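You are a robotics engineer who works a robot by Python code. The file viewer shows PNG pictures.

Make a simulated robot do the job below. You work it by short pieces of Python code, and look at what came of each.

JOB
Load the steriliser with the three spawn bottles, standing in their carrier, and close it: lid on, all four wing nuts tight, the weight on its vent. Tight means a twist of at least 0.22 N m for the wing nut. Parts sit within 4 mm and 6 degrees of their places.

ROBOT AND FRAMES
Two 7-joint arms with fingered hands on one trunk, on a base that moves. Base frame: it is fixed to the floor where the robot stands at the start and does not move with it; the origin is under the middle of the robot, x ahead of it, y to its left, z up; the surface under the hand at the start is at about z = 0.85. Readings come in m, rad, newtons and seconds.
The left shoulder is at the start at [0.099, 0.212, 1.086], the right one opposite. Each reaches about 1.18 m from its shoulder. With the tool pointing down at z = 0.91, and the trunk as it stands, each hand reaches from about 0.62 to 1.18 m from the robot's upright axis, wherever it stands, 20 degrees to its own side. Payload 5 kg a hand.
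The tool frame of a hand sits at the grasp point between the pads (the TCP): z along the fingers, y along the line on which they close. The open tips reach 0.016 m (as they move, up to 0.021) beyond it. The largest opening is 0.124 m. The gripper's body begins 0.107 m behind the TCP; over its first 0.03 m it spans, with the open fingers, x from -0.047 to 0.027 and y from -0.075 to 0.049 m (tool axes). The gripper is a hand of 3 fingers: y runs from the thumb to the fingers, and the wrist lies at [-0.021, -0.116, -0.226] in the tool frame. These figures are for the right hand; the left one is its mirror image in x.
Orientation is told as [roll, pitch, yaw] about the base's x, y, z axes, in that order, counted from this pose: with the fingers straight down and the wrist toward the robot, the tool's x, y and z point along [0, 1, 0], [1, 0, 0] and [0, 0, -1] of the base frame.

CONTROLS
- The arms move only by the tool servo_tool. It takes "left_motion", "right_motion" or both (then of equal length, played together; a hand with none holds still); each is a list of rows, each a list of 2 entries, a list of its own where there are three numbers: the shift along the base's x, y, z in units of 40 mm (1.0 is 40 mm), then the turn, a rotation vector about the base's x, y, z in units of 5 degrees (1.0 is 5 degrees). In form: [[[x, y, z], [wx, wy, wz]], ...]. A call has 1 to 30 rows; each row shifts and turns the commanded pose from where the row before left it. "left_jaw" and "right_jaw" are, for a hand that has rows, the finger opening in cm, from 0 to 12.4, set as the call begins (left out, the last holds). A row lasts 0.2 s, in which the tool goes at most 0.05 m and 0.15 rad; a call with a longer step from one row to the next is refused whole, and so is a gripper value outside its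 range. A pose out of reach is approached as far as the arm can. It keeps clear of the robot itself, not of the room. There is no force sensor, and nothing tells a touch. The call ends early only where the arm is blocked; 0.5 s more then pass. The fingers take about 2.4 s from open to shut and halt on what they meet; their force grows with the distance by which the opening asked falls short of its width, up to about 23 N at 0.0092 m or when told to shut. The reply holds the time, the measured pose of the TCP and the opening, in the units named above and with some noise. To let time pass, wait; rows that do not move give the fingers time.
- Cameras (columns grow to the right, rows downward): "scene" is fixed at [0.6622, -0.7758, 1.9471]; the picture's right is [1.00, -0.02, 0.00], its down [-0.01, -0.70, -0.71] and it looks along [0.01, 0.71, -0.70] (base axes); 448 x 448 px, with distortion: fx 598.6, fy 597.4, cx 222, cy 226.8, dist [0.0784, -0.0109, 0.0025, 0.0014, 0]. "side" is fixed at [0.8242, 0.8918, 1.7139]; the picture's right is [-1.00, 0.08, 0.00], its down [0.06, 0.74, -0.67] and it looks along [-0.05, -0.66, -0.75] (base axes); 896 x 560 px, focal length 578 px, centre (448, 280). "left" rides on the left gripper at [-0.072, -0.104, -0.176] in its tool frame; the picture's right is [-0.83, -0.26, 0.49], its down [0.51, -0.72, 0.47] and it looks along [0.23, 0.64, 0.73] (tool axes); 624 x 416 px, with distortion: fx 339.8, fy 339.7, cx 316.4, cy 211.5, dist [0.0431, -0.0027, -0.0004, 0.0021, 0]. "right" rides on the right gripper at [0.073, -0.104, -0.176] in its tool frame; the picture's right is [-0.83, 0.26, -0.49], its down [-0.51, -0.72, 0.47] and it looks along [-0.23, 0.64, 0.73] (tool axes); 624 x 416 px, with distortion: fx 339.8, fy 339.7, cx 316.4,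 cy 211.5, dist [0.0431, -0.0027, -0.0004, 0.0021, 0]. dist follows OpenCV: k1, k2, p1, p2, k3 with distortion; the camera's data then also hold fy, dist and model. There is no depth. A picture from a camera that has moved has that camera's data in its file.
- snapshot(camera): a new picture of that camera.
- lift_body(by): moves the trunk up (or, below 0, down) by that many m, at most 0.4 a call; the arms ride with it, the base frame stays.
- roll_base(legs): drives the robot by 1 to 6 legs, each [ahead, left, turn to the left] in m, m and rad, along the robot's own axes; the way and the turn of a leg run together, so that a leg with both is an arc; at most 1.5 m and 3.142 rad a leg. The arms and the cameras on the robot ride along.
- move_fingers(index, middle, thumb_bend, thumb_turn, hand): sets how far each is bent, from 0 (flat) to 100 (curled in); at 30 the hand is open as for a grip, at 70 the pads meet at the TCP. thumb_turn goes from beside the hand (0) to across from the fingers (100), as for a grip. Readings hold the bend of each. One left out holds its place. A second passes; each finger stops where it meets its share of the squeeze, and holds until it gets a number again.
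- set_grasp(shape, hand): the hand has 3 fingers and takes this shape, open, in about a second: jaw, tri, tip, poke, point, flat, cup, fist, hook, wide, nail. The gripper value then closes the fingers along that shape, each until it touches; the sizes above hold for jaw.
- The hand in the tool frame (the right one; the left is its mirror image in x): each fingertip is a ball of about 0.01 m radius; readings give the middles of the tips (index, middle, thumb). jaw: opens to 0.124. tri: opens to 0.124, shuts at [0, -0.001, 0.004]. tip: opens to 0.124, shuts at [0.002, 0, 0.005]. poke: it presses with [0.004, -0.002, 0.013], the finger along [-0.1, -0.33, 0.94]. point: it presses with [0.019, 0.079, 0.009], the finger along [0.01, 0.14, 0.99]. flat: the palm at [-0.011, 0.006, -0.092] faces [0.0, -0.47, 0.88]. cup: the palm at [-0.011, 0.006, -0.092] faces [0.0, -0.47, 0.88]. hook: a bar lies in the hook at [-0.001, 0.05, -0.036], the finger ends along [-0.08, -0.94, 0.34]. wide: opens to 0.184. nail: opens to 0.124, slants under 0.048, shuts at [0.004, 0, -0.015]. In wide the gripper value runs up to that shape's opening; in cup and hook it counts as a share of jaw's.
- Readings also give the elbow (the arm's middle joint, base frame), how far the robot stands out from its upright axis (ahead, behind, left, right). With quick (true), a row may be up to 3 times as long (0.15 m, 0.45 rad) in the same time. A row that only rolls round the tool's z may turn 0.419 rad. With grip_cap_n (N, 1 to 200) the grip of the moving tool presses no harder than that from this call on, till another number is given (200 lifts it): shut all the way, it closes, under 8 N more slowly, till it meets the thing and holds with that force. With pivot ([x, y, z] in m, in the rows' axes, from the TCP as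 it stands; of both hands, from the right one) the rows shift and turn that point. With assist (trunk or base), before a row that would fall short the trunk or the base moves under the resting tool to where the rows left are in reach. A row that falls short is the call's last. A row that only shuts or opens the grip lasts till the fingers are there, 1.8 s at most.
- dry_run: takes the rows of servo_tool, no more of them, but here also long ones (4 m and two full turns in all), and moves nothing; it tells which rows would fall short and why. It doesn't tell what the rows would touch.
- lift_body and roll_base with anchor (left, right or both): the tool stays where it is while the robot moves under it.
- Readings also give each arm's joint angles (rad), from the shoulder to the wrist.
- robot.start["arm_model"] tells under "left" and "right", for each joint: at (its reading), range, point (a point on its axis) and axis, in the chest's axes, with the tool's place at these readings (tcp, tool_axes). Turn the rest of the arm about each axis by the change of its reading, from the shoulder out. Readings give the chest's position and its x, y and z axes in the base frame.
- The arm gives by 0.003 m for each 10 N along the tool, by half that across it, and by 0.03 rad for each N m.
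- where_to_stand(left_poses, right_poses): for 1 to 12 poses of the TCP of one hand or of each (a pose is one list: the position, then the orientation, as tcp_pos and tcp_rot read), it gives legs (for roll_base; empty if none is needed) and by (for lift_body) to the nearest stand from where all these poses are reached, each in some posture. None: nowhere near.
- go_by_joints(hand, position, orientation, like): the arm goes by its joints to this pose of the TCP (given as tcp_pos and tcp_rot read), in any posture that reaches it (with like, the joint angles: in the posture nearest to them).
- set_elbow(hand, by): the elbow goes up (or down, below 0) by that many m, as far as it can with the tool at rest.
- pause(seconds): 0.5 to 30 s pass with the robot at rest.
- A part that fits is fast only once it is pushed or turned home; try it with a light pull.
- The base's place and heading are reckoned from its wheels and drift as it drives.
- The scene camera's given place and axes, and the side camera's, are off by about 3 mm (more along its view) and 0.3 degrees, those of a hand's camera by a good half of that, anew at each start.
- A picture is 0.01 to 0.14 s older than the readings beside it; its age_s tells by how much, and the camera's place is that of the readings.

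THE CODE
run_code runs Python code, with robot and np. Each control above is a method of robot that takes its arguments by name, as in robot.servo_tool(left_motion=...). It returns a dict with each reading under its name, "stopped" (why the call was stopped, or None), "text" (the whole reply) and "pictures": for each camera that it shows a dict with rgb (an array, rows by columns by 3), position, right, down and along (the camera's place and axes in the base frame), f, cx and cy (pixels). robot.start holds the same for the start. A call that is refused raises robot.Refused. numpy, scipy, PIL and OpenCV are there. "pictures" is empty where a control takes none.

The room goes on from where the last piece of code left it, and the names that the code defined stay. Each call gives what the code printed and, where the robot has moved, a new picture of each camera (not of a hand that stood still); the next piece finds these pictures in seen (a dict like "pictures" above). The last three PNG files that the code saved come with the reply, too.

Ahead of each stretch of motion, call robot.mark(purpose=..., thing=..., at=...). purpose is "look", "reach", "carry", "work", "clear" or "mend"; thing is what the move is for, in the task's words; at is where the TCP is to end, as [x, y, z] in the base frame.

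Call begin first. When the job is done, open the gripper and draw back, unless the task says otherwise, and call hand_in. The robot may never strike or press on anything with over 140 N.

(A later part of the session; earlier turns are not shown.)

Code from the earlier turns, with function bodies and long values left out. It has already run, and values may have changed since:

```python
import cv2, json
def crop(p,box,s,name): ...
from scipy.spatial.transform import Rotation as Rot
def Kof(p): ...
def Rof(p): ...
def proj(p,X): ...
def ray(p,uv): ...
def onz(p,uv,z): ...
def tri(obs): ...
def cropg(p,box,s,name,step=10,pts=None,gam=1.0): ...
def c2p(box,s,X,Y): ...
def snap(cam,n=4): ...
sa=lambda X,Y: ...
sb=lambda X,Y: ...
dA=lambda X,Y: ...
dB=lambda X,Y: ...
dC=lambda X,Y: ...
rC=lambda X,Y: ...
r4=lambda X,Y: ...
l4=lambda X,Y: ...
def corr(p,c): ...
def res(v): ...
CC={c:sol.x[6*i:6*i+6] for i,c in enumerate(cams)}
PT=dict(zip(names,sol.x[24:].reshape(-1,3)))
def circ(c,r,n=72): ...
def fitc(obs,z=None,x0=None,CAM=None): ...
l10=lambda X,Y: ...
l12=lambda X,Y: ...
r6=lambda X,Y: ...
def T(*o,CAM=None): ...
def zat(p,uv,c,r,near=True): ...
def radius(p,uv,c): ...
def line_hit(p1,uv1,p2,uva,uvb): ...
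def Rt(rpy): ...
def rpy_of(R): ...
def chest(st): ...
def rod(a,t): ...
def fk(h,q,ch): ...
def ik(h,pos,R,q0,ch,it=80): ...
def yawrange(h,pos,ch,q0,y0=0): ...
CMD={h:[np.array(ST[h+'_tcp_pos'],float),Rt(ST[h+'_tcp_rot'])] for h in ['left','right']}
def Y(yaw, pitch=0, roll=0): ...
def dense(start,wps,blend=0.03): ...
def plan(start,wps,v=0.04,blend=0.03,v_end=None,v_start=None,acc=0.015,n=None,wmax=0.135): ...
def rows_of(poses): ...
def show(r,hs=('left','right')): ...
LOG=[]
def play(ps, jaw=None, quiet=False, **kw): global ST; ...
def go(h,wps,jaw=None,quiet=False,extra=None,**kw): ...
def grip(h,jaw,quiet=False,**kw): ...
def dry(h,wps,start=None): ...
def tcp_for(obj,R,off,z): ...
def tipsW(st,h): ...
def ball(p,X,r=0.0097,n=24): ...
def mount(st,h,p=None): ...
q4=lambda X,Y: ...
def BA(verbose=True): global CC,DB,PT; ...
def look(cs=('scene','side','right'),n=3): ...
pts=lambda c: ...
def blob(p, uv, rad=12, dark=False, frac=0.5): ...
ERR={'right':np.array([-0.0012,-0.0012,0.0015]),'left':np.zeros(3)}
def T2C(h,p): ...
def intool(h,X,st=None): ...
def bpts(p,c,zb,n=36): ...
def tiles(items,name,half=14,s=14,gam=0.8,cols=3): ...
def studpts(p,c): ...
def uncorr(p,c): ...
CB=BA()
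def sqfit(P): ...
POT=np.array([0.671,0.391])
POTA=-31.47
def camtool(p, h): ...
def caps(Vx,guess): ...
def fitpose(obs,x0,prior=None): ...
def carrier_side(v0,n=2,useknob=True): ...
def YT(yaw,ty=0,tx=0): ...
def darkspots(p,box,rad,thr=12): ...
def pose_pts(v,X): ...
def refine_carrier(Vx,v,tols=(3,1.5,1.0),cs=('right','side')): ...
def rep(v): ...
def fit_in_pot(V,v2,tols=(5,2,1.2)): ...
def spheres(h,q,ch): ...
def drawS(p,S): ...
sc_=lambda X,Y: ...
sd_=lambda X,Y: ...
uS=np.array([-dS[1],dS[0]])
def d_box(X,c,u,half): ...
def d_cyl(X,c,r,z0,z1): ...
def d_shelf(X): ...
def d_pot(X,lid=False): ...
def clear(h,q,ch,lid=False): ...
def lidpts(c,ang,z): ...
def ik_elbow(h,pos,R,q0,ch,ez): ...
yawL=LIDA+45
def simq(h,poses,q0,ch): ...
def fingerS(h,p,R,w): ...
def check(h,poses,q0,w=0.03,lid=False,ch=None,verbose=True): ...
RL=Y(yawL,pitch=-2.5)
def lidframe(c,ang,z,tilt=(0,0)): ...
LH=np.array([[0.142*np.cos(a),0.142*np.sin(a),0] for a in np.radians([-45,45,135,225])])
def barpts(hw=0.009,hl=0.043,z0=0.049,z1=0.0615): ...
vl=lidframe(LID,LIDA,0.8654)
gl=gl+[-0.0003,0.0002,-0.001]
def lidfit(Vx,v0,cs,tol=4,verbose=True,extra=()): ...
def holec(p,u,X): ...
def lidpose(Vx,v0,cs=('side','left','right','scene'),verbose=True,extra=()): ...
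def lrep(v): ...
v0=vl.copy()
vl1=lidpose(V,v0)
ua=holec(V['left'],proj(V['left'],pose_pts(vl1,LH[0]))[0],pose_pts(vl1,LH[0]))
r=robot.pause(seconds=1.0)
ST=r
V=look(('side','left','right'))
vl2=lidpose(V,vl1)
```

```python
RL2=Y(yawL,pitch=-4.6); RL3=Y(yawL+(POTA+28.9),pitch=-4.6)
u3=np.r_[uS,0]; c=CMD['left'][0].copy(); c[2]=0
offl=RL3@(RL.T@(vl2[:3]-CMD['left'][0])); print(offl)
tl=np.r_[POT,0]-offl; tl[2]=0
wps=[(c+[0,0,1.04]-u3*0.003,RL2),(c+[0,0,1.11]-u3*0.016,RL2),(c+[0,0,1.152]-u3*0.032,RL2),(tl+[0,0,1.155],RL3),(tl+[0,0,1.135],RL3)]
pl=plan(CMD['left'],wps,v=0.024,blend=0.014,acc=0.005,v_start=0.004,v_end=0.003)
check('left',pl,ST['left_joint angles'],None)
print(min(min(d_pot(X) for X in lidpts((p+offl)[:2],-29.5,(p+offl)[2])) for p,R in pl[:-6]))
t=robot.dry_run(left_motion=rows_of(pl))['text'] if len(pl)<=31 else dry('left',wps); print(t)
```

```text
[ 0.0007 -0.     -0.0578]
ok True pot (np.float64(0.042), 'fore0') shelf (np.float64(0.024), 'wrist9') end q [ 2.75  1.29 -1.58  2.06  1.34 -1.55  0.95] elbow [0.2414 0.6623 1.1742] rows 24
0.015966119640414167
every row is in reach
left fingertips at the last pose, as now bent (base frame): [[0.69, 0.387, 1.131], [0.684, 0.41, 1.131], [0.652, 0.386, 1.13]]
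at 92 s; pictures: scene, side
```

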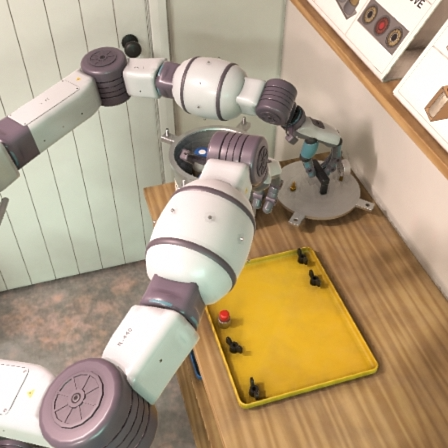

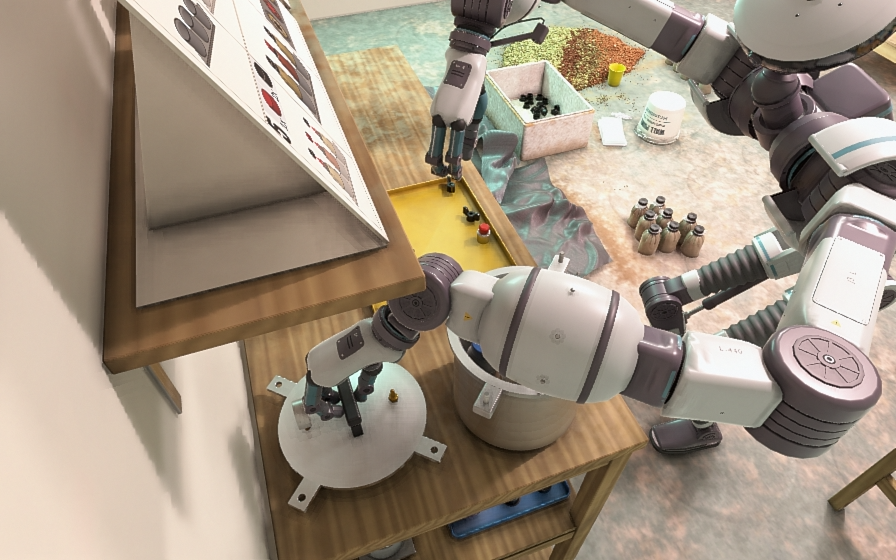

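```python
r=play({'left':pl})
V=look(('side','left','right','scene'))
v0=lidframe(POT,POTA,1.077)
vl3=lidpose(V,v0,cs=('side','left','right'))
STUDS=np.array([[*(POT+0.1421*np.array([np.cos(a),np.sin(a)])),1.0634] for a in np.radians(POTA+90*np.arange(4))])
def lidview(V,v,name='a.png'):
    it=[]
    for c_ in ('side','left','right'):
        for i in range(4):
            X=pose_pts(v,LH[i]); u=proj(V[c_],X)[0]
            if (X-V[c_]['position'])@V[c_]['along']>0.05 and 0<u[0]<V[c_]['rgb'].shape[1] and 0<u[1]<V[c_]['rgb'].shape[0]:
                it.append((V[c_],X-[0,0,0.006],np.r_[proj(V[c_],pose_pts(v,LH[i]+circ([0,0,0],0.00525,16))),proj(V[c_],circ(STUDS[i],0.003,8))]))
    print('hole - stud mm',np.round((pose_pts(v,LH)-STUDS)*1000,1))
    return tiles(it,name,20,8,0.8,4)
bl=lidview(V,vl3)
```

```text
t 98.0 stopped None
left [0.6705, 0.3896, 1.1355] [-0.06 -4.76 13.29] w 0.0094 err mm [ 0.2 -1.4  0.5] q [2.628, 1.288, -1.438, 2.058, 1.325, -1.587, 0.949] elb [0.25, 0.6613, 1.1618]
   tips [[-0.0076, 0.0145, 0.0056], [0.016, 0.0153, 0.0049], [-0.0003, -0.0169, 0.0034]] [66.0, 67.0, 67.0, 100.0]
Traceback (most recent call last):
  File "code60", line 5, in <module>
    vl3=lidpose(V,v0,cs=('side','left','right'))
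  File "code57", line 16, in lidpose
    v,rr=fitpose(obs,v)
         ~~~~~~~^^^^^^^
  File "code38", line 14, in fitpose
    s=least_squares(f,x0,x_scale=[.001]*3+[.01]*3); return s.x,np.round(s.fun,1)
  File "code38", line 13, in f
    return np.concatenate(r)
           ~~~~~~~~~~~~~~^^^
ValueError: need at least one array to concatenate
at 98 s; pictures: scene, left, side
```

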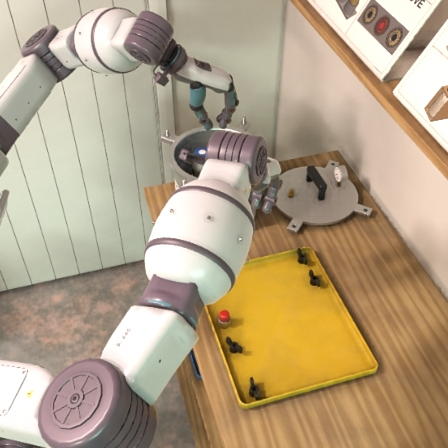

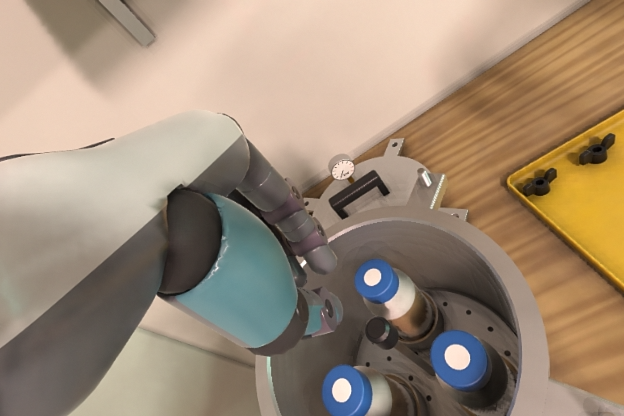

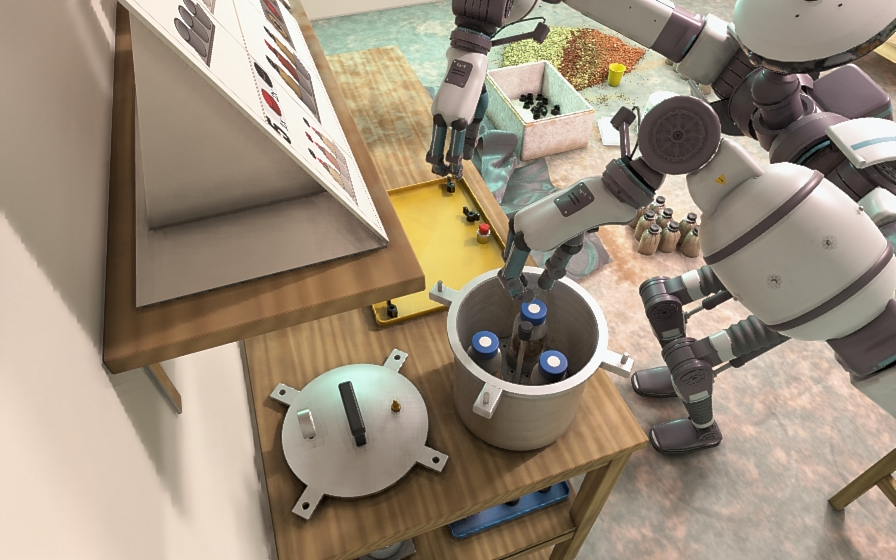

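```python
v0=vl.copy(); v0[:2]+=[-0.003,0.002]
vl4=lidpose(V,v0,cs=('side','left','right','scene'))
cropg(V['side'],(485,190,625,320),9,'a.png',10,gam=0.6,pts=proj(V['side'],tipsW(ST,'left')+DB['left']))
cropg(V['scene'],(175,60,255,140),12,'b.png',10,gam=0.6,pts=proj(V['scene'],tipsW(ST,'left')+DB['left']))
cropg(V['left'],(300,125,480,250),7,'c.png',10,gam=0.7)
def onplane_tool(p,uv,st,h,x):
    o,d_=ray(p,uv); o=intool(h,o,st); d_=Rt(st[h+'_tcp_rot']).T@d_; return o+d_*(x-o[0])/d_[0]
stp=[s for s in LOG if abs(s['clock']-86.5)<0.06][0]
for nm,uv,x in (('DIP',(310,617),0.027),('PIP',(180,541),0.028),('tip',(410,570),0.0155),('thIP',(745,358),0.012),('thtip',(686,408),0)): print(nm,onplane_tool(V['side'],c2p((285,340),9,*uv),stp,'left',x))
```

```text
['side0', 'side1', 'side2', 'side3', 'left0', 'right1', 'right3', 'scene0', 'scene1', 'scene3'] [-0.1  0.   0.2 -0.   0.   0.1  0.2  0.1 -0.1  0.1  0.6  0.3  0.5  0.2 -0.3 -0.1 -0.3 -0.  -0.2 -0.1]
lid [0.937  0.4374 0.8647] hole angle -28.87 lean [-0.1036 -0.0159] in tool [-0.0142  0.2472  0.2921]
DIP [ 0.027   0.0419 -0.0063]
PIP [ 0.028   0.058  -0.0391]
tip [0.0155 0.025  0.0071]
thIP [ 0.012  -0.0329 -0.0215]
thtip [ 0.     -0.0244  0.007 ]
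at 98 s; pictures: a.png, b.png, c.png
```

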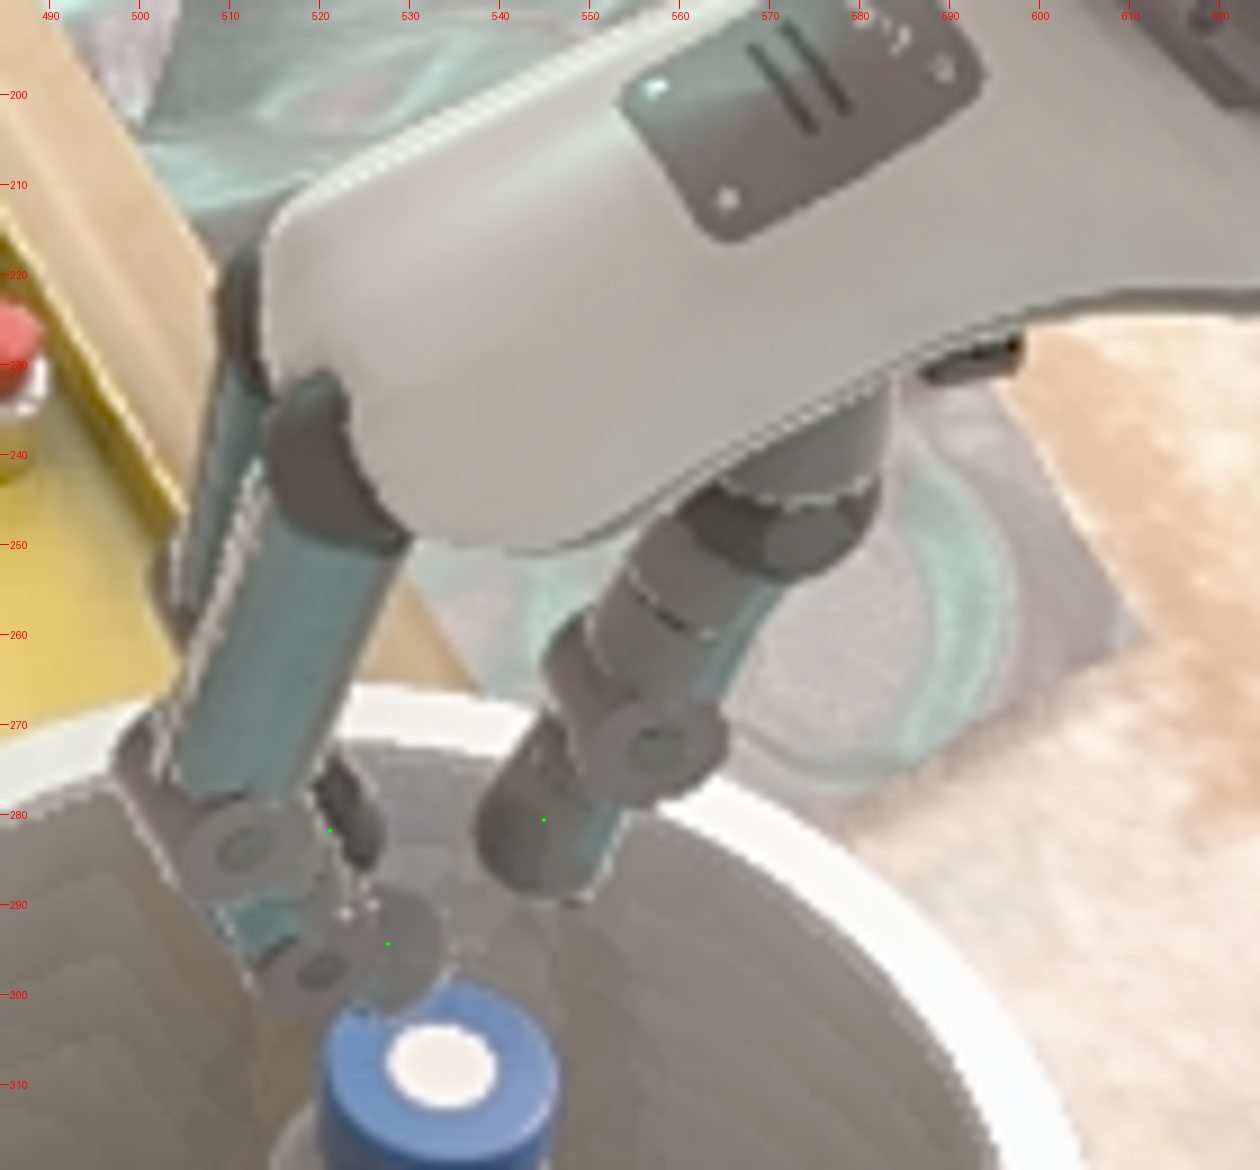

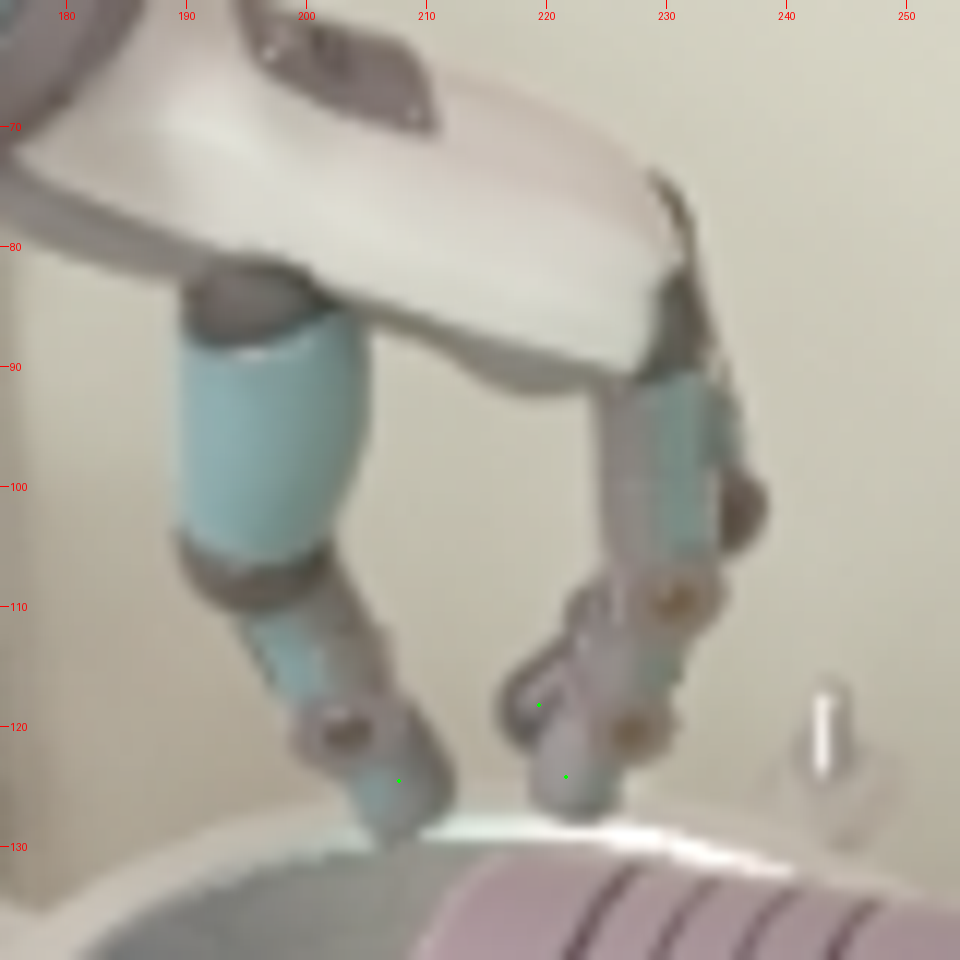

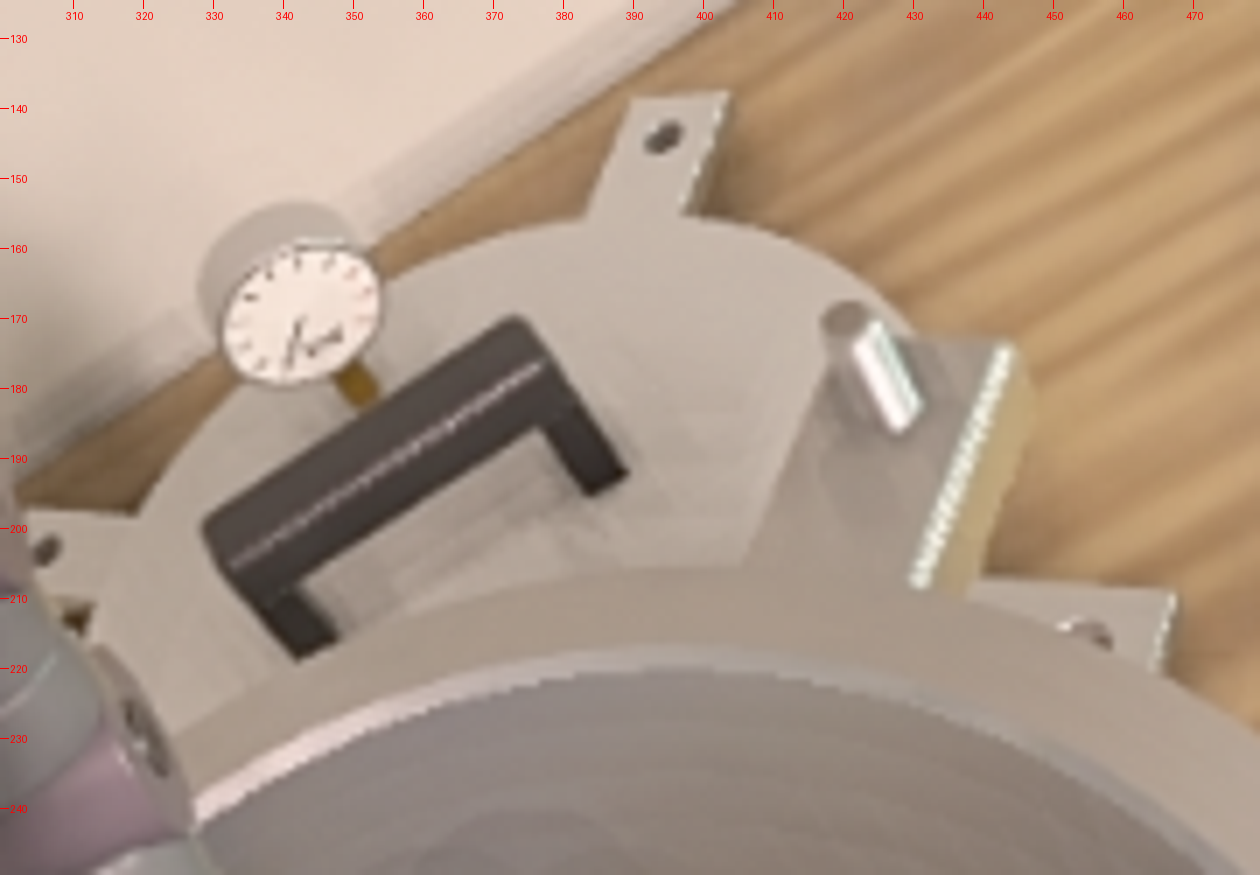

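```python
s9=lambda X,Y:c2p((485,190),9,X,Y); s12=lambda X,Y:c2p((175,60),12,X,Y)
for nm,uv,x in (('DIP mid',(320,968),0.027),('PIP mid',(240,850),0.028),('thIP',(657,745),0.012),('thtip',(542,835),0),('tip mid',(382,950),0.016)): print(nm,onplane_tool(V['side'],s9(*uv),ST,'left',x))
for nm,uv,x in (('DIP idx',(632,733),-0.019),('PIP idx',(676,603),-0.021),('thIP',(346,735),-0.012),('thtip',(402,795),0),('tip idx',(574,780),-0.008)): print(nm,onplane_tool(V['scene'],s12(*uv),ST,'left',x))
def inlid(v,X): return Rot.from_rotvec(v[3:]).inv().apply(np.array(X)-v[:3])
l7=lambda X,Y:c2p((300,125),7,X,Y)
gf=tri([(V['left'],l7(301,316)),(CB['left'],l10(565,468)[1])]) 
# gauge face: intersect rays with planes x=const in the lid frame
def onplane_lid(p,uv,v,x):
    o,d_=ray(p,uv); o=inlid(v,o); d_=Rot.from_rotvec(v[3:]).inv().apply(d_); return o+d_*(x-o[0])/d_[0]
Xg=tri([(CB['left'],l10(565,468)[1]),(CB['scene'],sb(1075,420)[1])])[0]; Xg=inlid(vl,Xg); print('gauge face',Xg)
for uv in [(219,330),(383,295),(290,243),(300,388),(255,258),(345,372)]: 
    X=onplane_lid(V['left'],l7(*uv),vl4,Xg[0]); print(X,np.hypot(X[1]-Xg[1],X[2]-Xg[2]))
for uv in [(540,428),(295,587),(535,366),(235,566)]: print('bar',onplane_lid(V['left'],l7(*uv),vl4,-0.008))
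print('vent',inlid(vl,PT['vent']))
```

```text
DIP mid [ 0.027   0.0329 -0.0067]
PIP mid [ 0.028   0.051  -0.0373]
thIP [ 0.012  -0.0232 -0.024 ]
thtip [-0.     -0.0172  0.0064]
tip mid [0.016 0.016 0.006]
DIP idx [-0.019   0.026  -0.0095]
PIP idx [-0.021   0.0362 -0.0381]
thIP [-0.012  -0.028  -0.0184]
thtip [ 0.     -0.0166  0.007 ]
tip idx [-0.008   0.016   0.0065]
gauge face [ 0.0603 -0.0004  0.0539]
[0.0603 0.018  0.0653] 0.021669937283635417
[ 0.0603 -0.0191  0.0449] 0.02071094506565972
[ 0.0603 -0.0082  0.0751] 0.022606650765295517
[0.0603 0.0111 0.0347] 0.02233719385903066
[0.0603 0.0006 0.0774] 0.023521747744077223
[ 0.0603 -0.0003  0.0307] 0.023158502849623862
bar [-0.008  -0.0333  0.0453]
bar [-0.008   0.0327  0.0454]
bar [-0.008  -0.0399  0.0625]
bar [-0.008   0.04    0.0618]
vent [-0.0682 -0.0004  0.0346]
at 98 s; pictures: none, as the robot has not moved
```

```python
LID2=vl4[:2].copy(); yawL2=-28.87+45
RL=Y(yawL2,pitch=-5); uL=np.array([np.cos(np.radians(yawL2)),np.sin(np.radians(yawL2)),0]); nL=np.array([-uL[1],uL[0],0])
ERR['left']=np.array([-0.0003,0.0,-0.0003])
gl=T2C('left',np.r_[LID2,0.907]-uL*0.002-nL*0.001)
for ez in (1.13,1.18,1.22,1.26):
    q,e_=ik_elbow('left',gl,RL,stp['left_joint angles'],chest(ST),ez); print(ez,np.round(q,2),round(e_,4),clear('left',q,chest(ST)))
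wl=[([0.84,0.42,1.115],RL),(gl+[-0.012,0,0.13],RL),(gl+[0,0,0.075],RL),(gl+[0,0,0.065],RL)]
pl=plan(CMD['left'],wl,blend=0.025,v=0.035)
check('left',pl,ST['left_joint angles'],0.026)
```

```text
1.13 [ 2.37  0.98 -1.75  1.46  1.11 -1.04  0.92] 0.0 (np.float64(0.007), 'fore', np.float64(0.187), 'wrist')
1.18 [ 2.56  0.94 -2.05  1.46  1.2  -0.93  0.98] 0.0 (np.float64(0.021), 'wrist', np.float64(0.186), 'wrist')
1.22 [ 2.7   0.89 -2.27  1.46  1.28 -0.83  1.03] 0.0 (np.float64(0.021), 'wrist', np.float64(0.186), 'wrist')
1.26 [ 2.81  0.81 -2.48  1.46  1.37 -0.72  1.06] 0.0 (np.float64(0.02), 'wrist', np.float64(0.178), 'fore')
ok True pot (np.float64(0.049), 'fore13') shelf (np.float64(0.071), 'wrist9') end q [ 2.35  0.97 -1.58  1.44  1.12 -1.17  0.83] elbow [0.3944 0.5874 1.1298] rows 13
at 98 s; pictures: none, as the robot has not moved
```

```python
robot.mark(purpose='mend',thing='lid',at=gl.tolist())
r=play({'left':pl},{'left':2.65})
r=robot.set_elbow(hand='left',by=round(1.235-ST['left_elbow'][2],3)); ST=r; show(r,['left'])
check('left',plan(CMD['left'],[(gl,RL)]),ST['left_joint angles'],None)
V=look(('side','left'))
print(camtool(uncorr(V['left'],CC['left']),'left')[0]-CMD['left'][0])
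cropg(V['left'],(290,160,470,370),6,'a.png',10,gam=0.6,pts=np.r_[proj(V['left'],pose_pts(vl4,barpts(z0=0.045))),proj(V['left'],pose_pts(vl4,LH))])
print(inlid(vl4,np.array(ST['left_tcp_pos'])+DB['left']))
```

```text
t 101.0 stopped None
left [0.9335, 0.4353, 0.9707] [-0.17 -5.1  16.21] w 0.0243 err mm [-2.3 -0.9 -1.7] q [2.37, 0.979, -1.597, 1.452, 1.126, -1.162, 0.838] elb [0.392, 0.5886, 1.1282]
   tips [[-0.0081, 0.0231, 0.0044], [0.0162, 0.0234, 0.0044], [0.0003, -0.0238, 0.0043]] [61.0, 61.0, 63.0, 100.0]
t 102.7 stopped None
left [0.9336, 0.435, 0.9705] [-0.11 -4.98 16.21] w 0.0243 err mm [-2.2 -1.2 -1.9] q [2.763, 0.895, -2.21, 1.45, 1.358, -0.918, 0.935] elb [0.3855, 0.5658, 1.2325]
   tips [[-0.0081, 0.0231, 0.0044], [0.0162, 0.0234, 0.0044], [0.0003, -0.0238, 0.0043]] [61.0, 61.0, 63.0, 100.0]
ok True pot (np.float64(0.021), 'wrist5') shelf (np.float64(0.124), 'wrist0') end q [ 2.69  0.9  -2.24  1.47  1.28 -0.85  1.02] elbow [0.393  0.5687 1.2119] rows 5
[-0.0009 -0.0008 -0.0018]
[-0.004  -0.0017  0.1056]
at 103 s; pictures: scene, left, side, a.png
```

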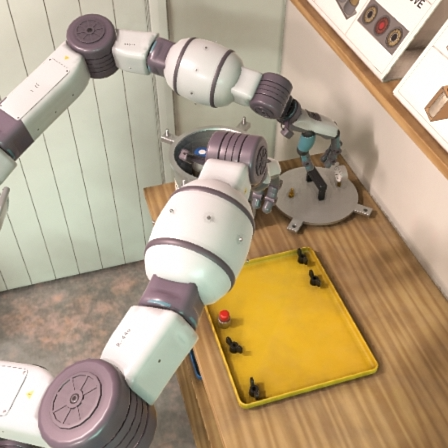

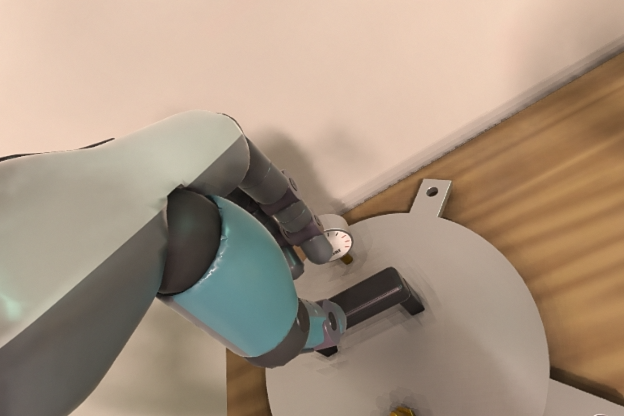

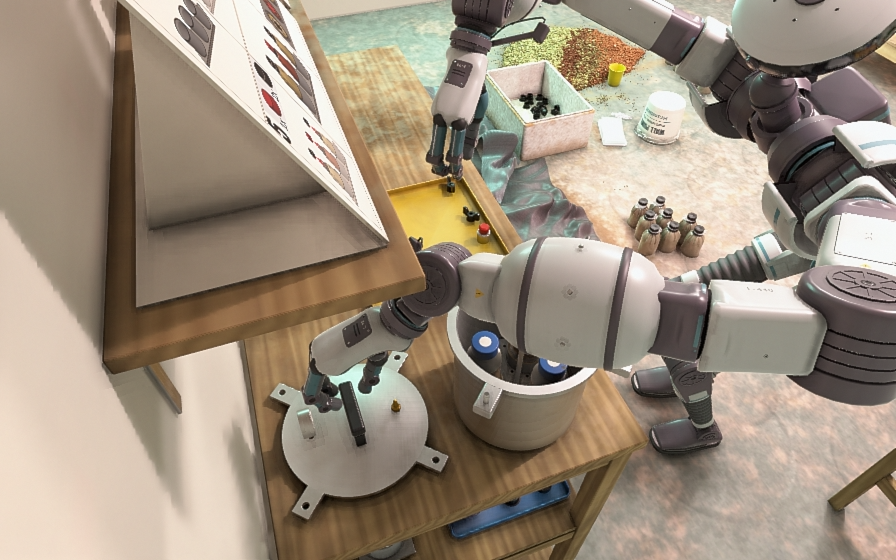

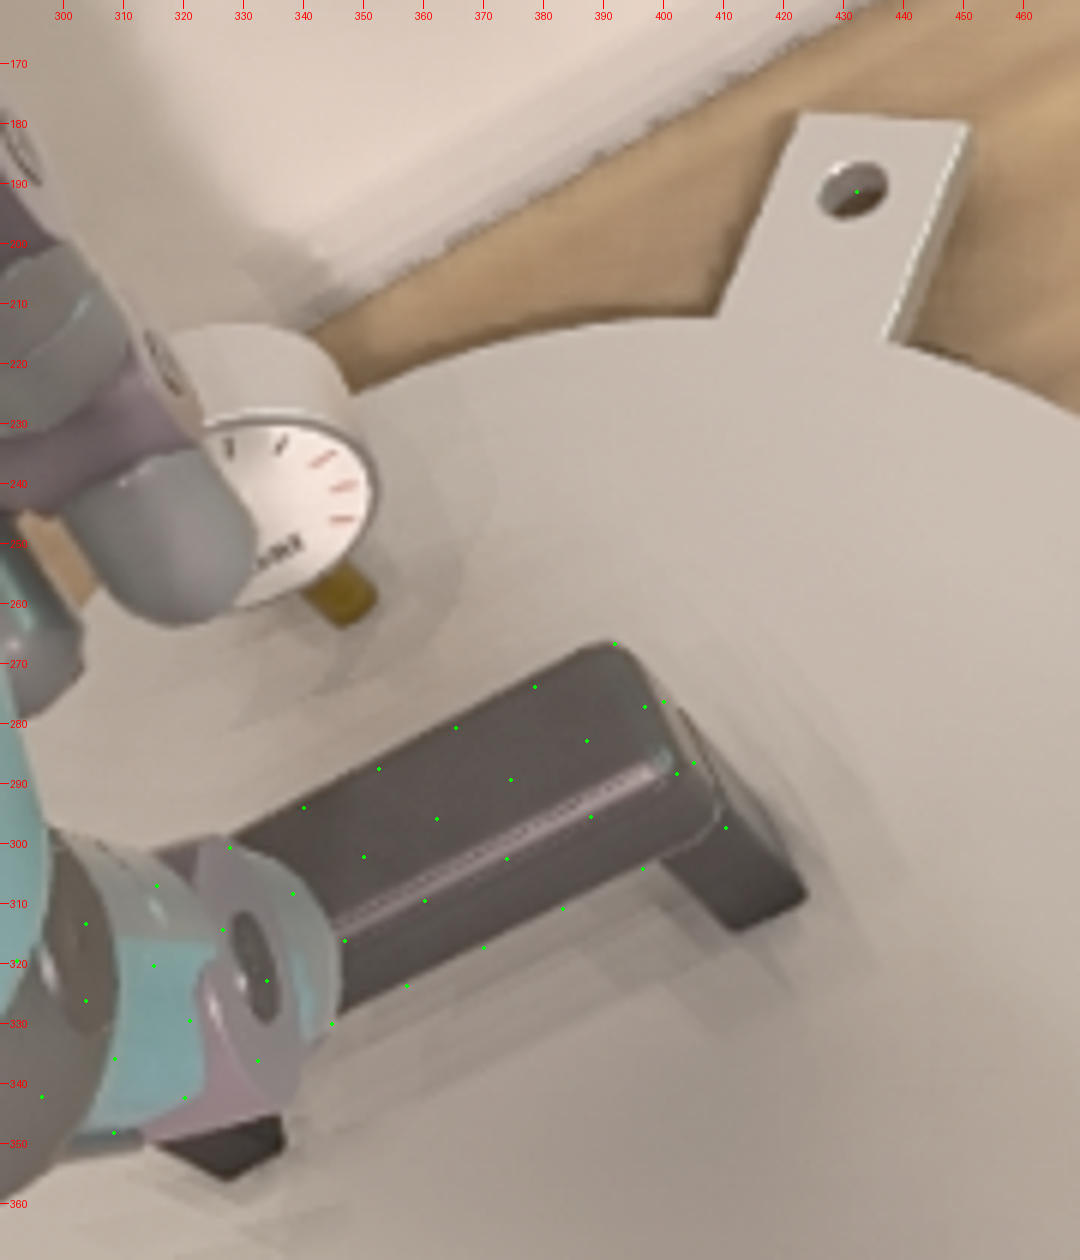

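```python
gl=gl+uL*0.0018+nL*0.0006+[0,0,0.0005]
r=go('left',[(gl+[0,0,0.05],RL),(gl,RL)],v=0.014,blend=0.006)
assert not r['stopped']
print(clear('left',ST['left_joint angles'],chest(ST)))
r=grip('left',0)
V=look(('side','left','right'))
vl5=lidpose(V,vl4)
cropg(V['side'],(285,340,415,460),9,'b.png',10,gam=0.6)
cropg(V['left'],(250,160,430,370),6,'a.png',10,gam=0.6)
```

```text
t 104.3 stopped None
left [0.9381, 0.4367, 0.9069] [-0.11 -4.98 16.21] w 0.0243 err mm [ 0.7 -0.6 -1. ] q [2.613, 0.932, -2.094, 1.463, 1.232, -0.911, 0.981] elb [0.3911, 0.5769, 1.1851]
   tips [[-0.0081, 0.0231, 0.0044], [0.0162, 0.0234, 0.0044], [0.0003, -0.0238, 0.0043]] [61.0, 61.0, 63.0, 100.0]
(np.float64(0.021), 'wrist', np.float64(0.186), 'wrist')
t 106.1 stopped None
left [0.9396, 0.4357, 0.904] [-0.17 -4.76 16.21] w 0.0087 err mm [ 2.2 -1.6 -3.9] q [2.609, 0.932, -2.093, 1.463, 1.232, -0.913, 0.981] elb [0.3935, 0.578, 1.181]
   tips [[-0.0087, 0.0126, 0.005], [0.0147, 0.0127, 0.004], [0.0005, -0.0136, 0.0031]] [68.0, 69.0, 67.0, 100.0]
['side0', 'side1', 'side2', 'left0', 'right3'] [-0.1  0.3 -0.1 -0.4  0.5  0.4  0.1 -0.   0.4 -0.1]
lid [0.9387 0.439  0.8666] hole angle -32.24 lean [-0.6765 -1.3427] in tool [ 0.0038 -0.0028  0.0371]
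at 106 s; pictures: scene, left, side, b.png, a.png
```

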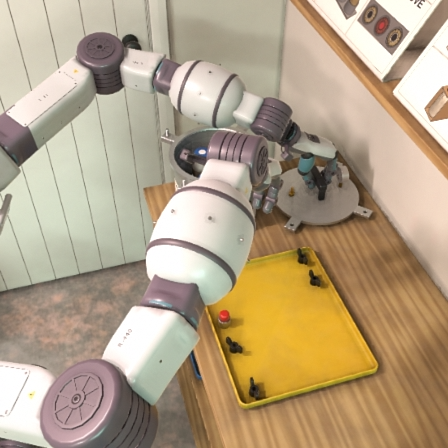

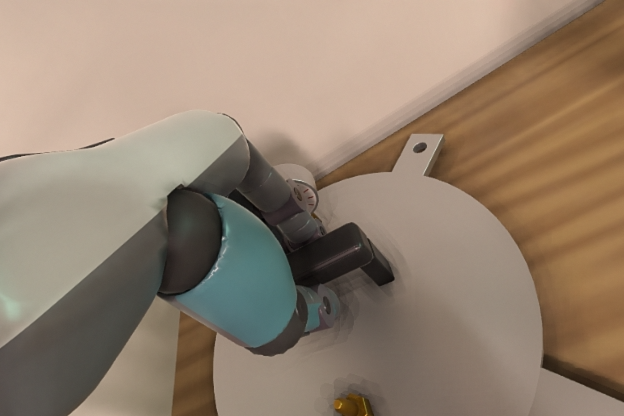

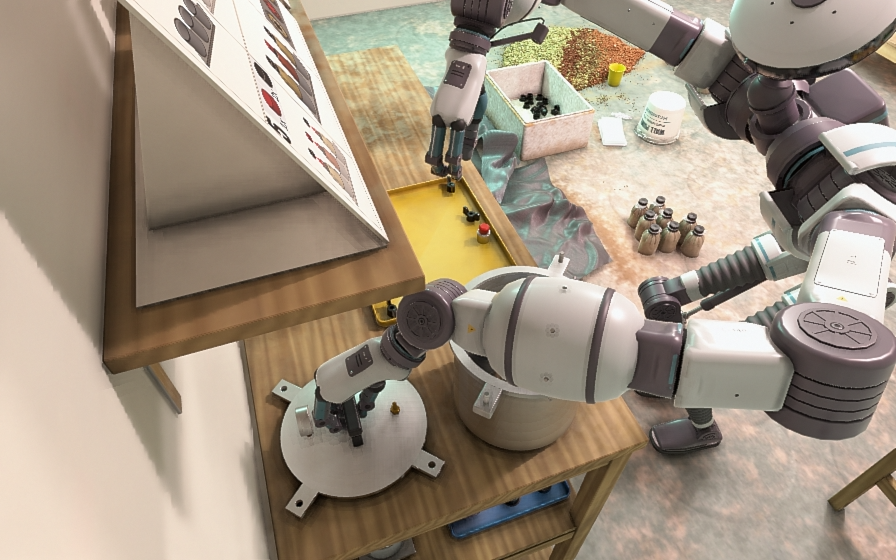

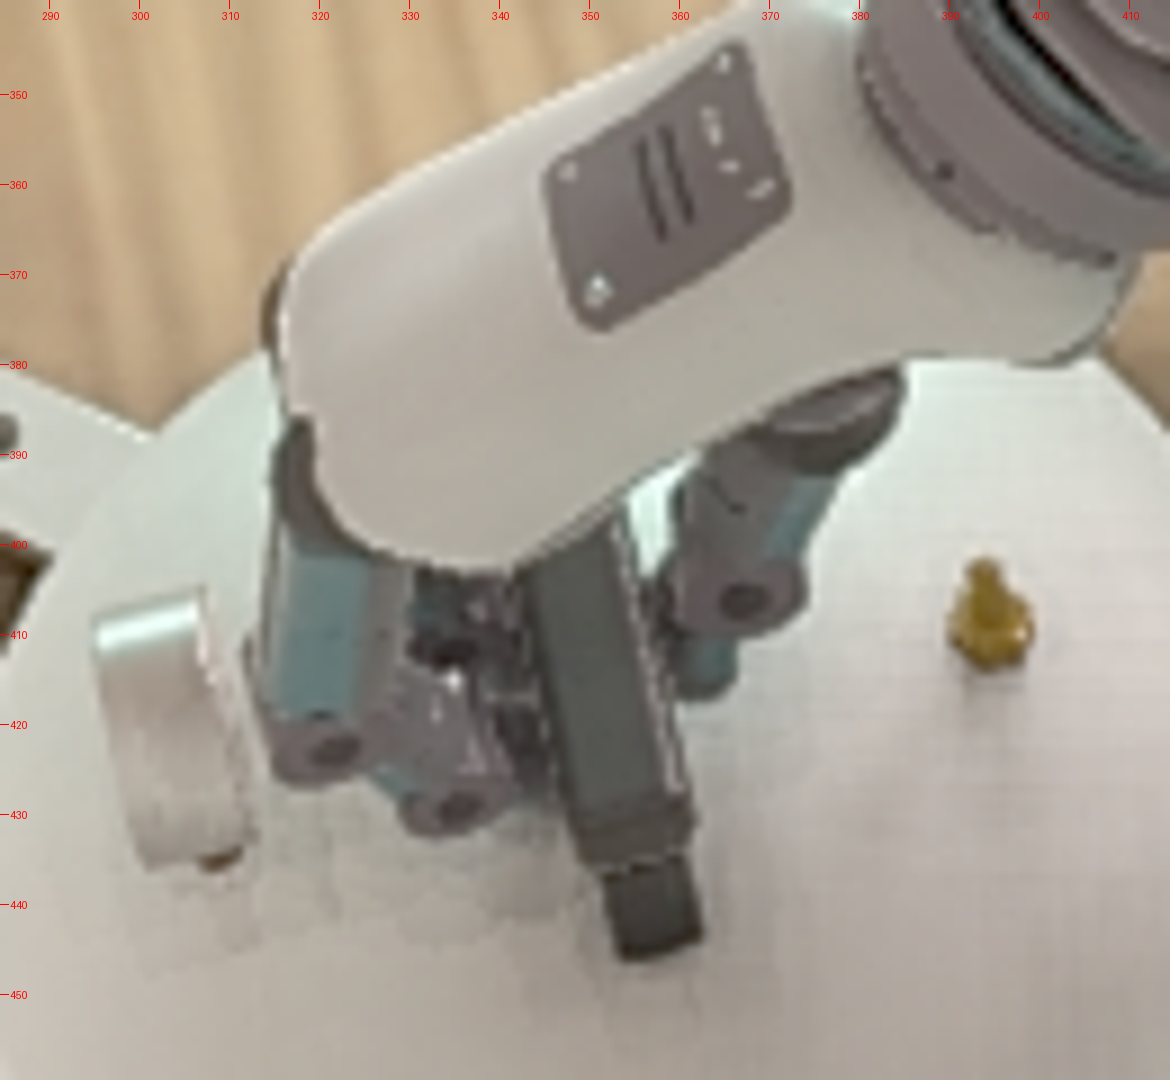

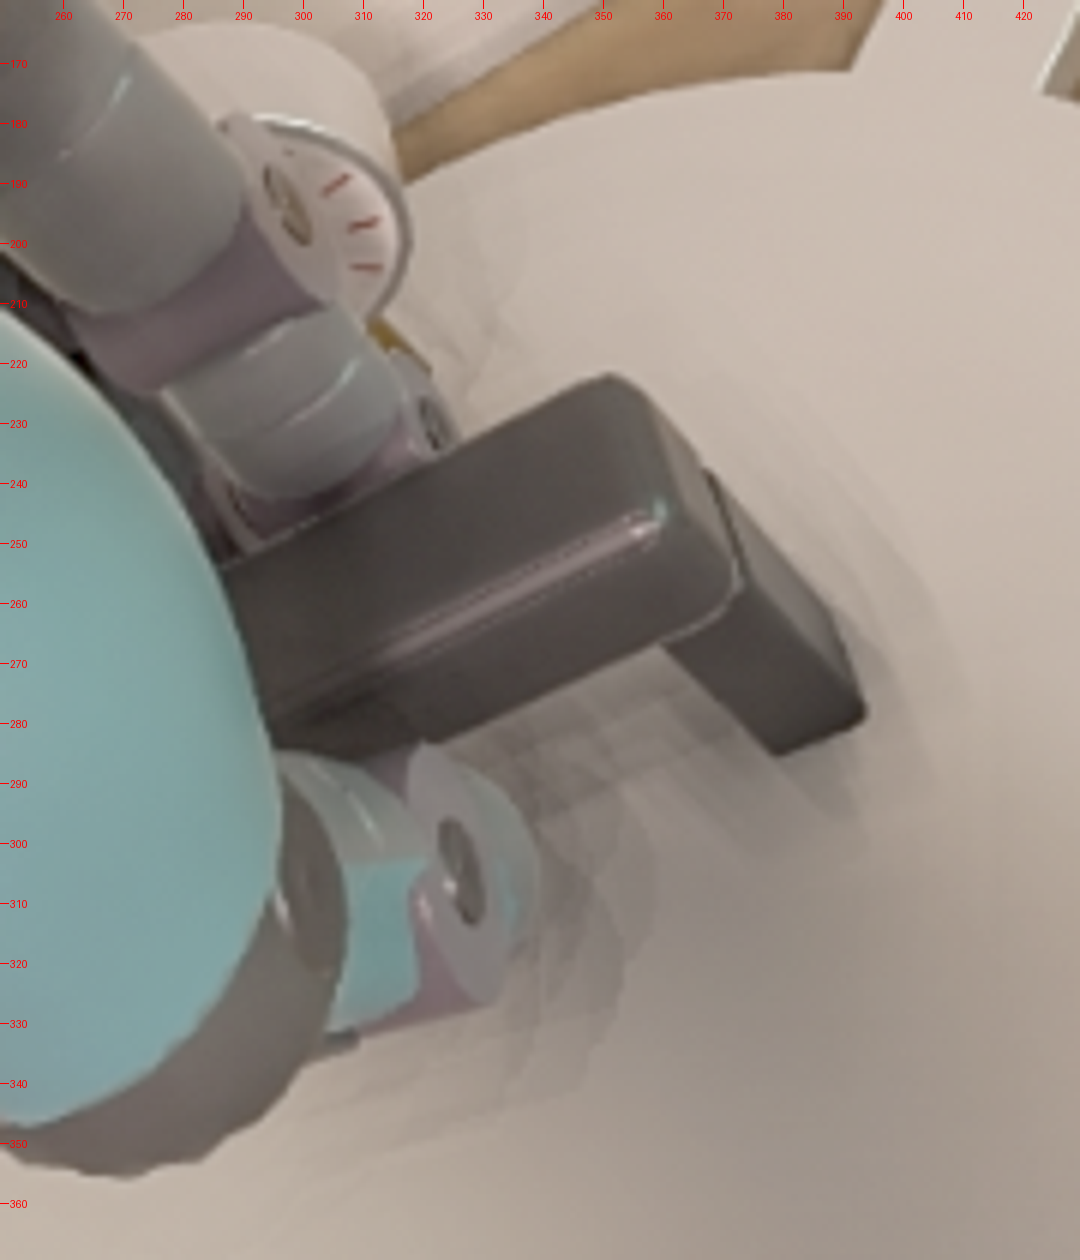

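```python
robot.mark(purpose='carry',thing='lid',at=[*POT,1.09])
r=go('left',[(gl+[0,0,0.032],RL)],v=0.014)
V=look(('side','left','right'))
v0=vl5.copy(); v0[2]+=0.032
vl6=lidpose(V,v0)
print(camtool(uncorr(V['left'],CC['left']),'left')[0]-CMD['left'][0])
cropg(V['side'],(265,320,455,520),6,'b.png',10,gam=0.7,pts=proj(V['side'],pose_pts(vl6,LH)))
```

```text
t 107.9 stopped None
left [0.9362, 0.4365, 0.9395] [-0.17 -4.76 16.1 ] w 0.0086 err mm [-1.2 -0.8 -0.4] q [2.597, 0.944, -2.014, 1.457, 1.241, -0.974, 0.937] elb [0.3899, 0.5785, 1.1855]
   tips [[-0.0087, 0.0126, 0.005], [0.015, 0.0121, 0.0038], [-0.0002, -0.0145, 0.0029]] [68.0, 69.0, 67.0, 100.0]
['side0', 'side1', 'side2', 'left0', 'right3'] [ 0.2 -0.2 -0.  -0.4  0.1  0.4 -0.1  0.3  0.6  0.1]
lid [0.9375 0.4375 0.9011] hole angle -32.41 lean [-0.7865 -0.5184] in tool [ 0.001  -0.0014  0.0383]
[ 0.0007 -0.0012 -0.0004]
at 108 s; pictures: scene, left, side, b.png
```

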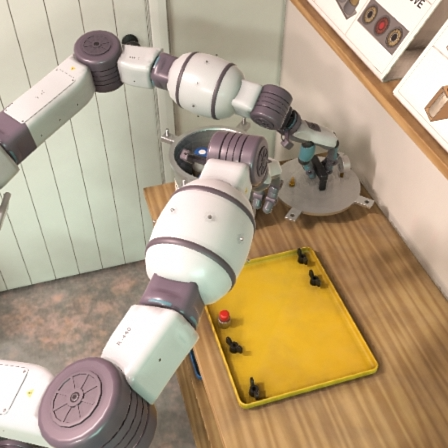

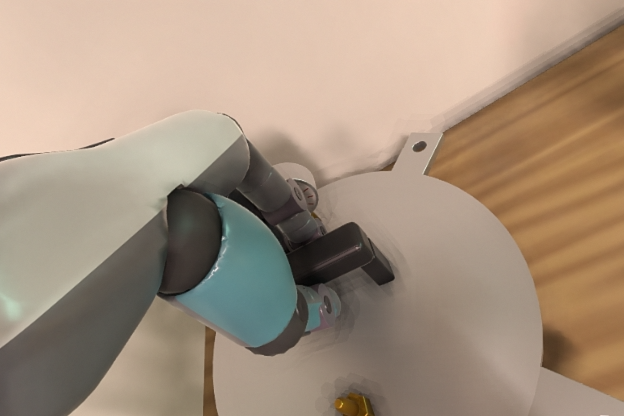

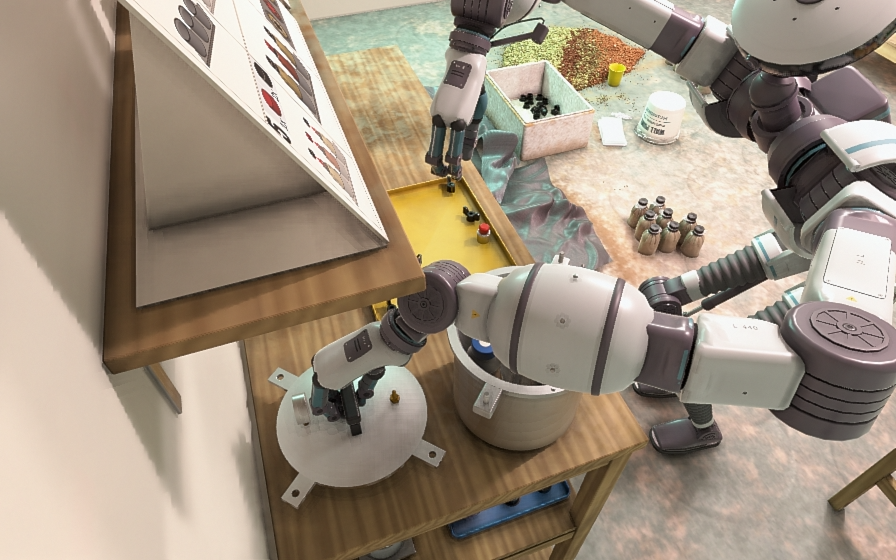

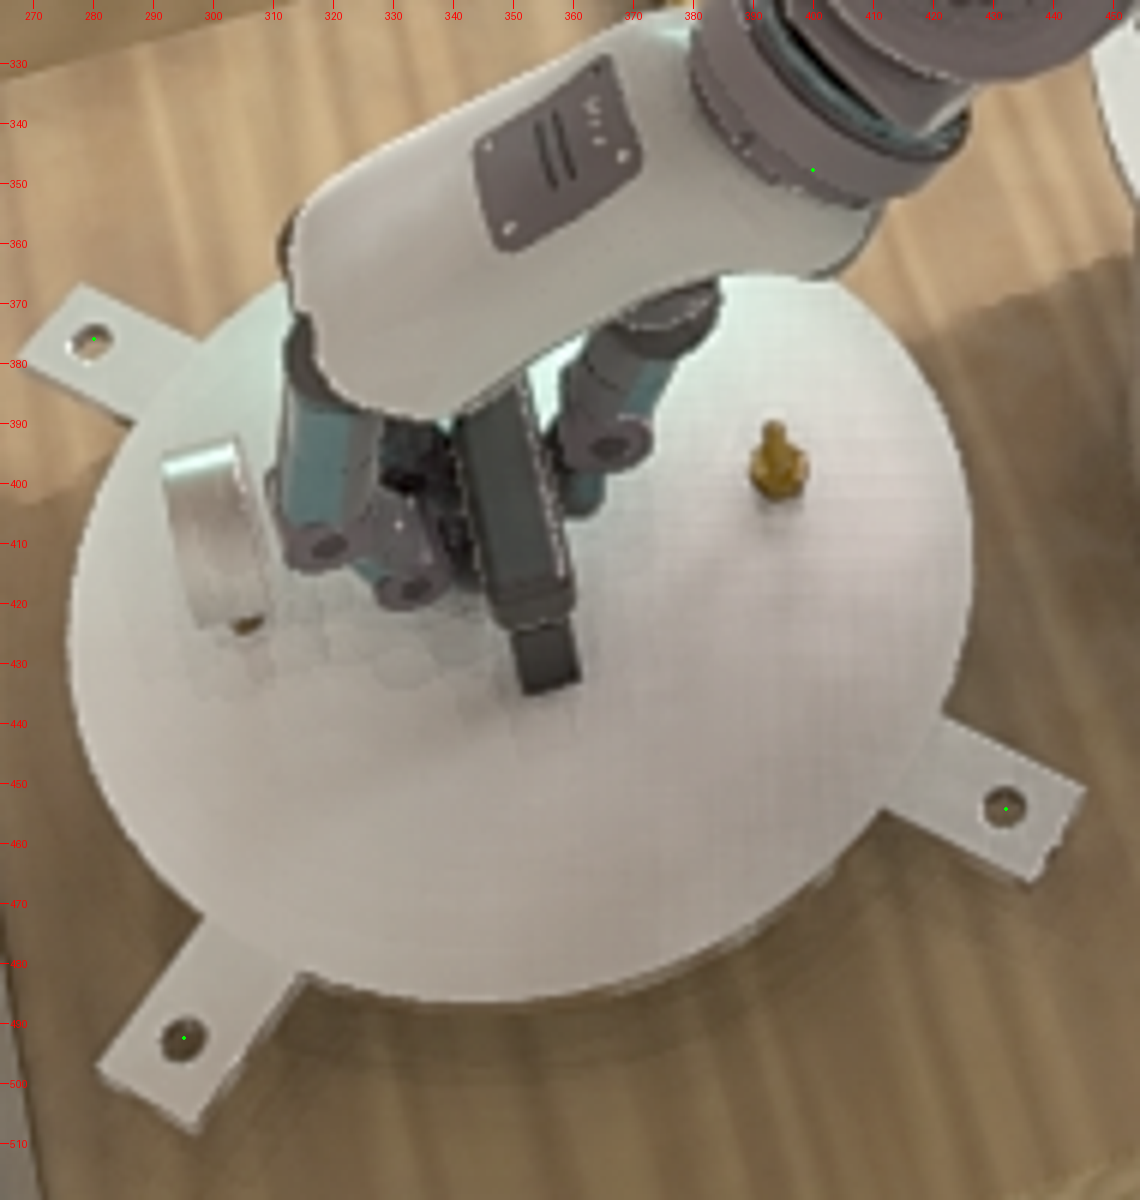

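```python
def lidR(v): return Rot.from_rotvec(v[3:]).as_matrix()
def lid_to(v,c,ang,z):
    # commanded tool pose that brings the lid (now at v) level to centre c, hole angle ang, top height z
    Rw=lidR(lidframe(c,ang,z))@lidR(v).T
    return np.r_[c,z]+Rw@(CMD['left'][0]-v[:3]), Rw@CMD['left'][1]
pe,Re=lid_to(vl6,POT,POTA,1.0765); print(pe,np.degrees(rpy_of(Re)))
c=CMD['left'][0].copy(); c[2]=0; offl=vl6[:3]-CMD['left'][0]
wps=[(c+[0,0,1.03],Re),(c+[0,0,1.10]-u3*0.006,Re),(c+[0,0,1.138]-u3*0.022,Re),(np.r_[pe[:2],1.138],Re),(pe,Re)]
pl=plan(CMD['left'],wps,v=0.022,blend=0.014,acc=0.004,v_start=0.003,v_end=0.003)
check('left',pl,ST['left_joint angles'],None)
cl=min(min(d_pot(X) for X in lidpts((p+offl)[:2],-31.8,(p+offl)[2])) for p,R in pl[:-6]); print(cl)
assert cl>0.013
r=play({'left':pl})
print(ST['left_gripper_width'])
V=look(('side','left','right','scene'))
STUDS=np.array([[*(POT+0.1421*np.array([np.cos(a),np.sin(a)])),1.0634] for a in np.radians(POTA+90*np.arange(4))])
def lidview(V,v,name='a.png'):
    it=[];tags=[]
    for c_ in ('side','left','right'):
        for i in range(4):
            X=pose_pts(v,LH[i]); u=proj(V[c_],X)[0]
            if (X-V[c_]['position'])@V[c_]['along']>0.05 and 0<u[0]<V[c_]['rgb'].shape[1] and 0<u[1]<V[c_]['rgb'].shape[0] and not(c_=='left' and i in(1,2)):
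                it.append((V[c_],X-[0,0,0.004],np.r_[proj(V[c_],pose_pts(v,LH[i]+circ([0,0,0],0.00525,12)))])); tags.append((c_,i))
    print(tags,'hole - stud mm',np.round((pose_pts(v,LH)-STUDS)*1000,1))
    return tiles(it,name,17,10,0.8,4),tags
vl7=lidframe(POT,POTA,1.0765)
bl,tags=lidview(V,vl7)
```

```text
[0.6715 0.3912 1.1153] [-0.2802 -4.1003 17.0877]
ok True pot (np.float64(0.047), 'fore0') shelf (np.float64(0.018), 'wrist10') end q [ 2.95  1.28 -1.83  2.08  1.35 -1.51  1.05] elbow [0.2322 0.6606 1.1909] rows 27
0.019758723379239562
t 113.8 stopped None
left [0.6722, 0.3919, 1.1165] [-0.11 -4.07 16.9 ] w 0.0086 err mm [0.7 0.7 1.2] q [2.58, 1.288, -1.422, 2.079, 1.285, -1.614, 1.021] elb [0.2522, 0.6604, 1.1574]
   tips [[-0.0092, 0.0115, 0.0052], [0.0147, 0.011, 0.0039], [-0.0005, -0.0131, 0.0029]] [69.0, 70.0, 67.0, 100.0]
0.0086
[('side', 0), ('side', 1), ('side', 2), ('side', 3), ('left', 0), ('right', 0), ('right', 3)] hole - stud mm [[-0.1  0.1 13.1]
 [-0.1 -0.1 13.1]
 [ 0.1 -0.1 13.1]
 [ 0.1  0.1 13.1]]
at 114 s; pictures: scene, left, side, a.png
```

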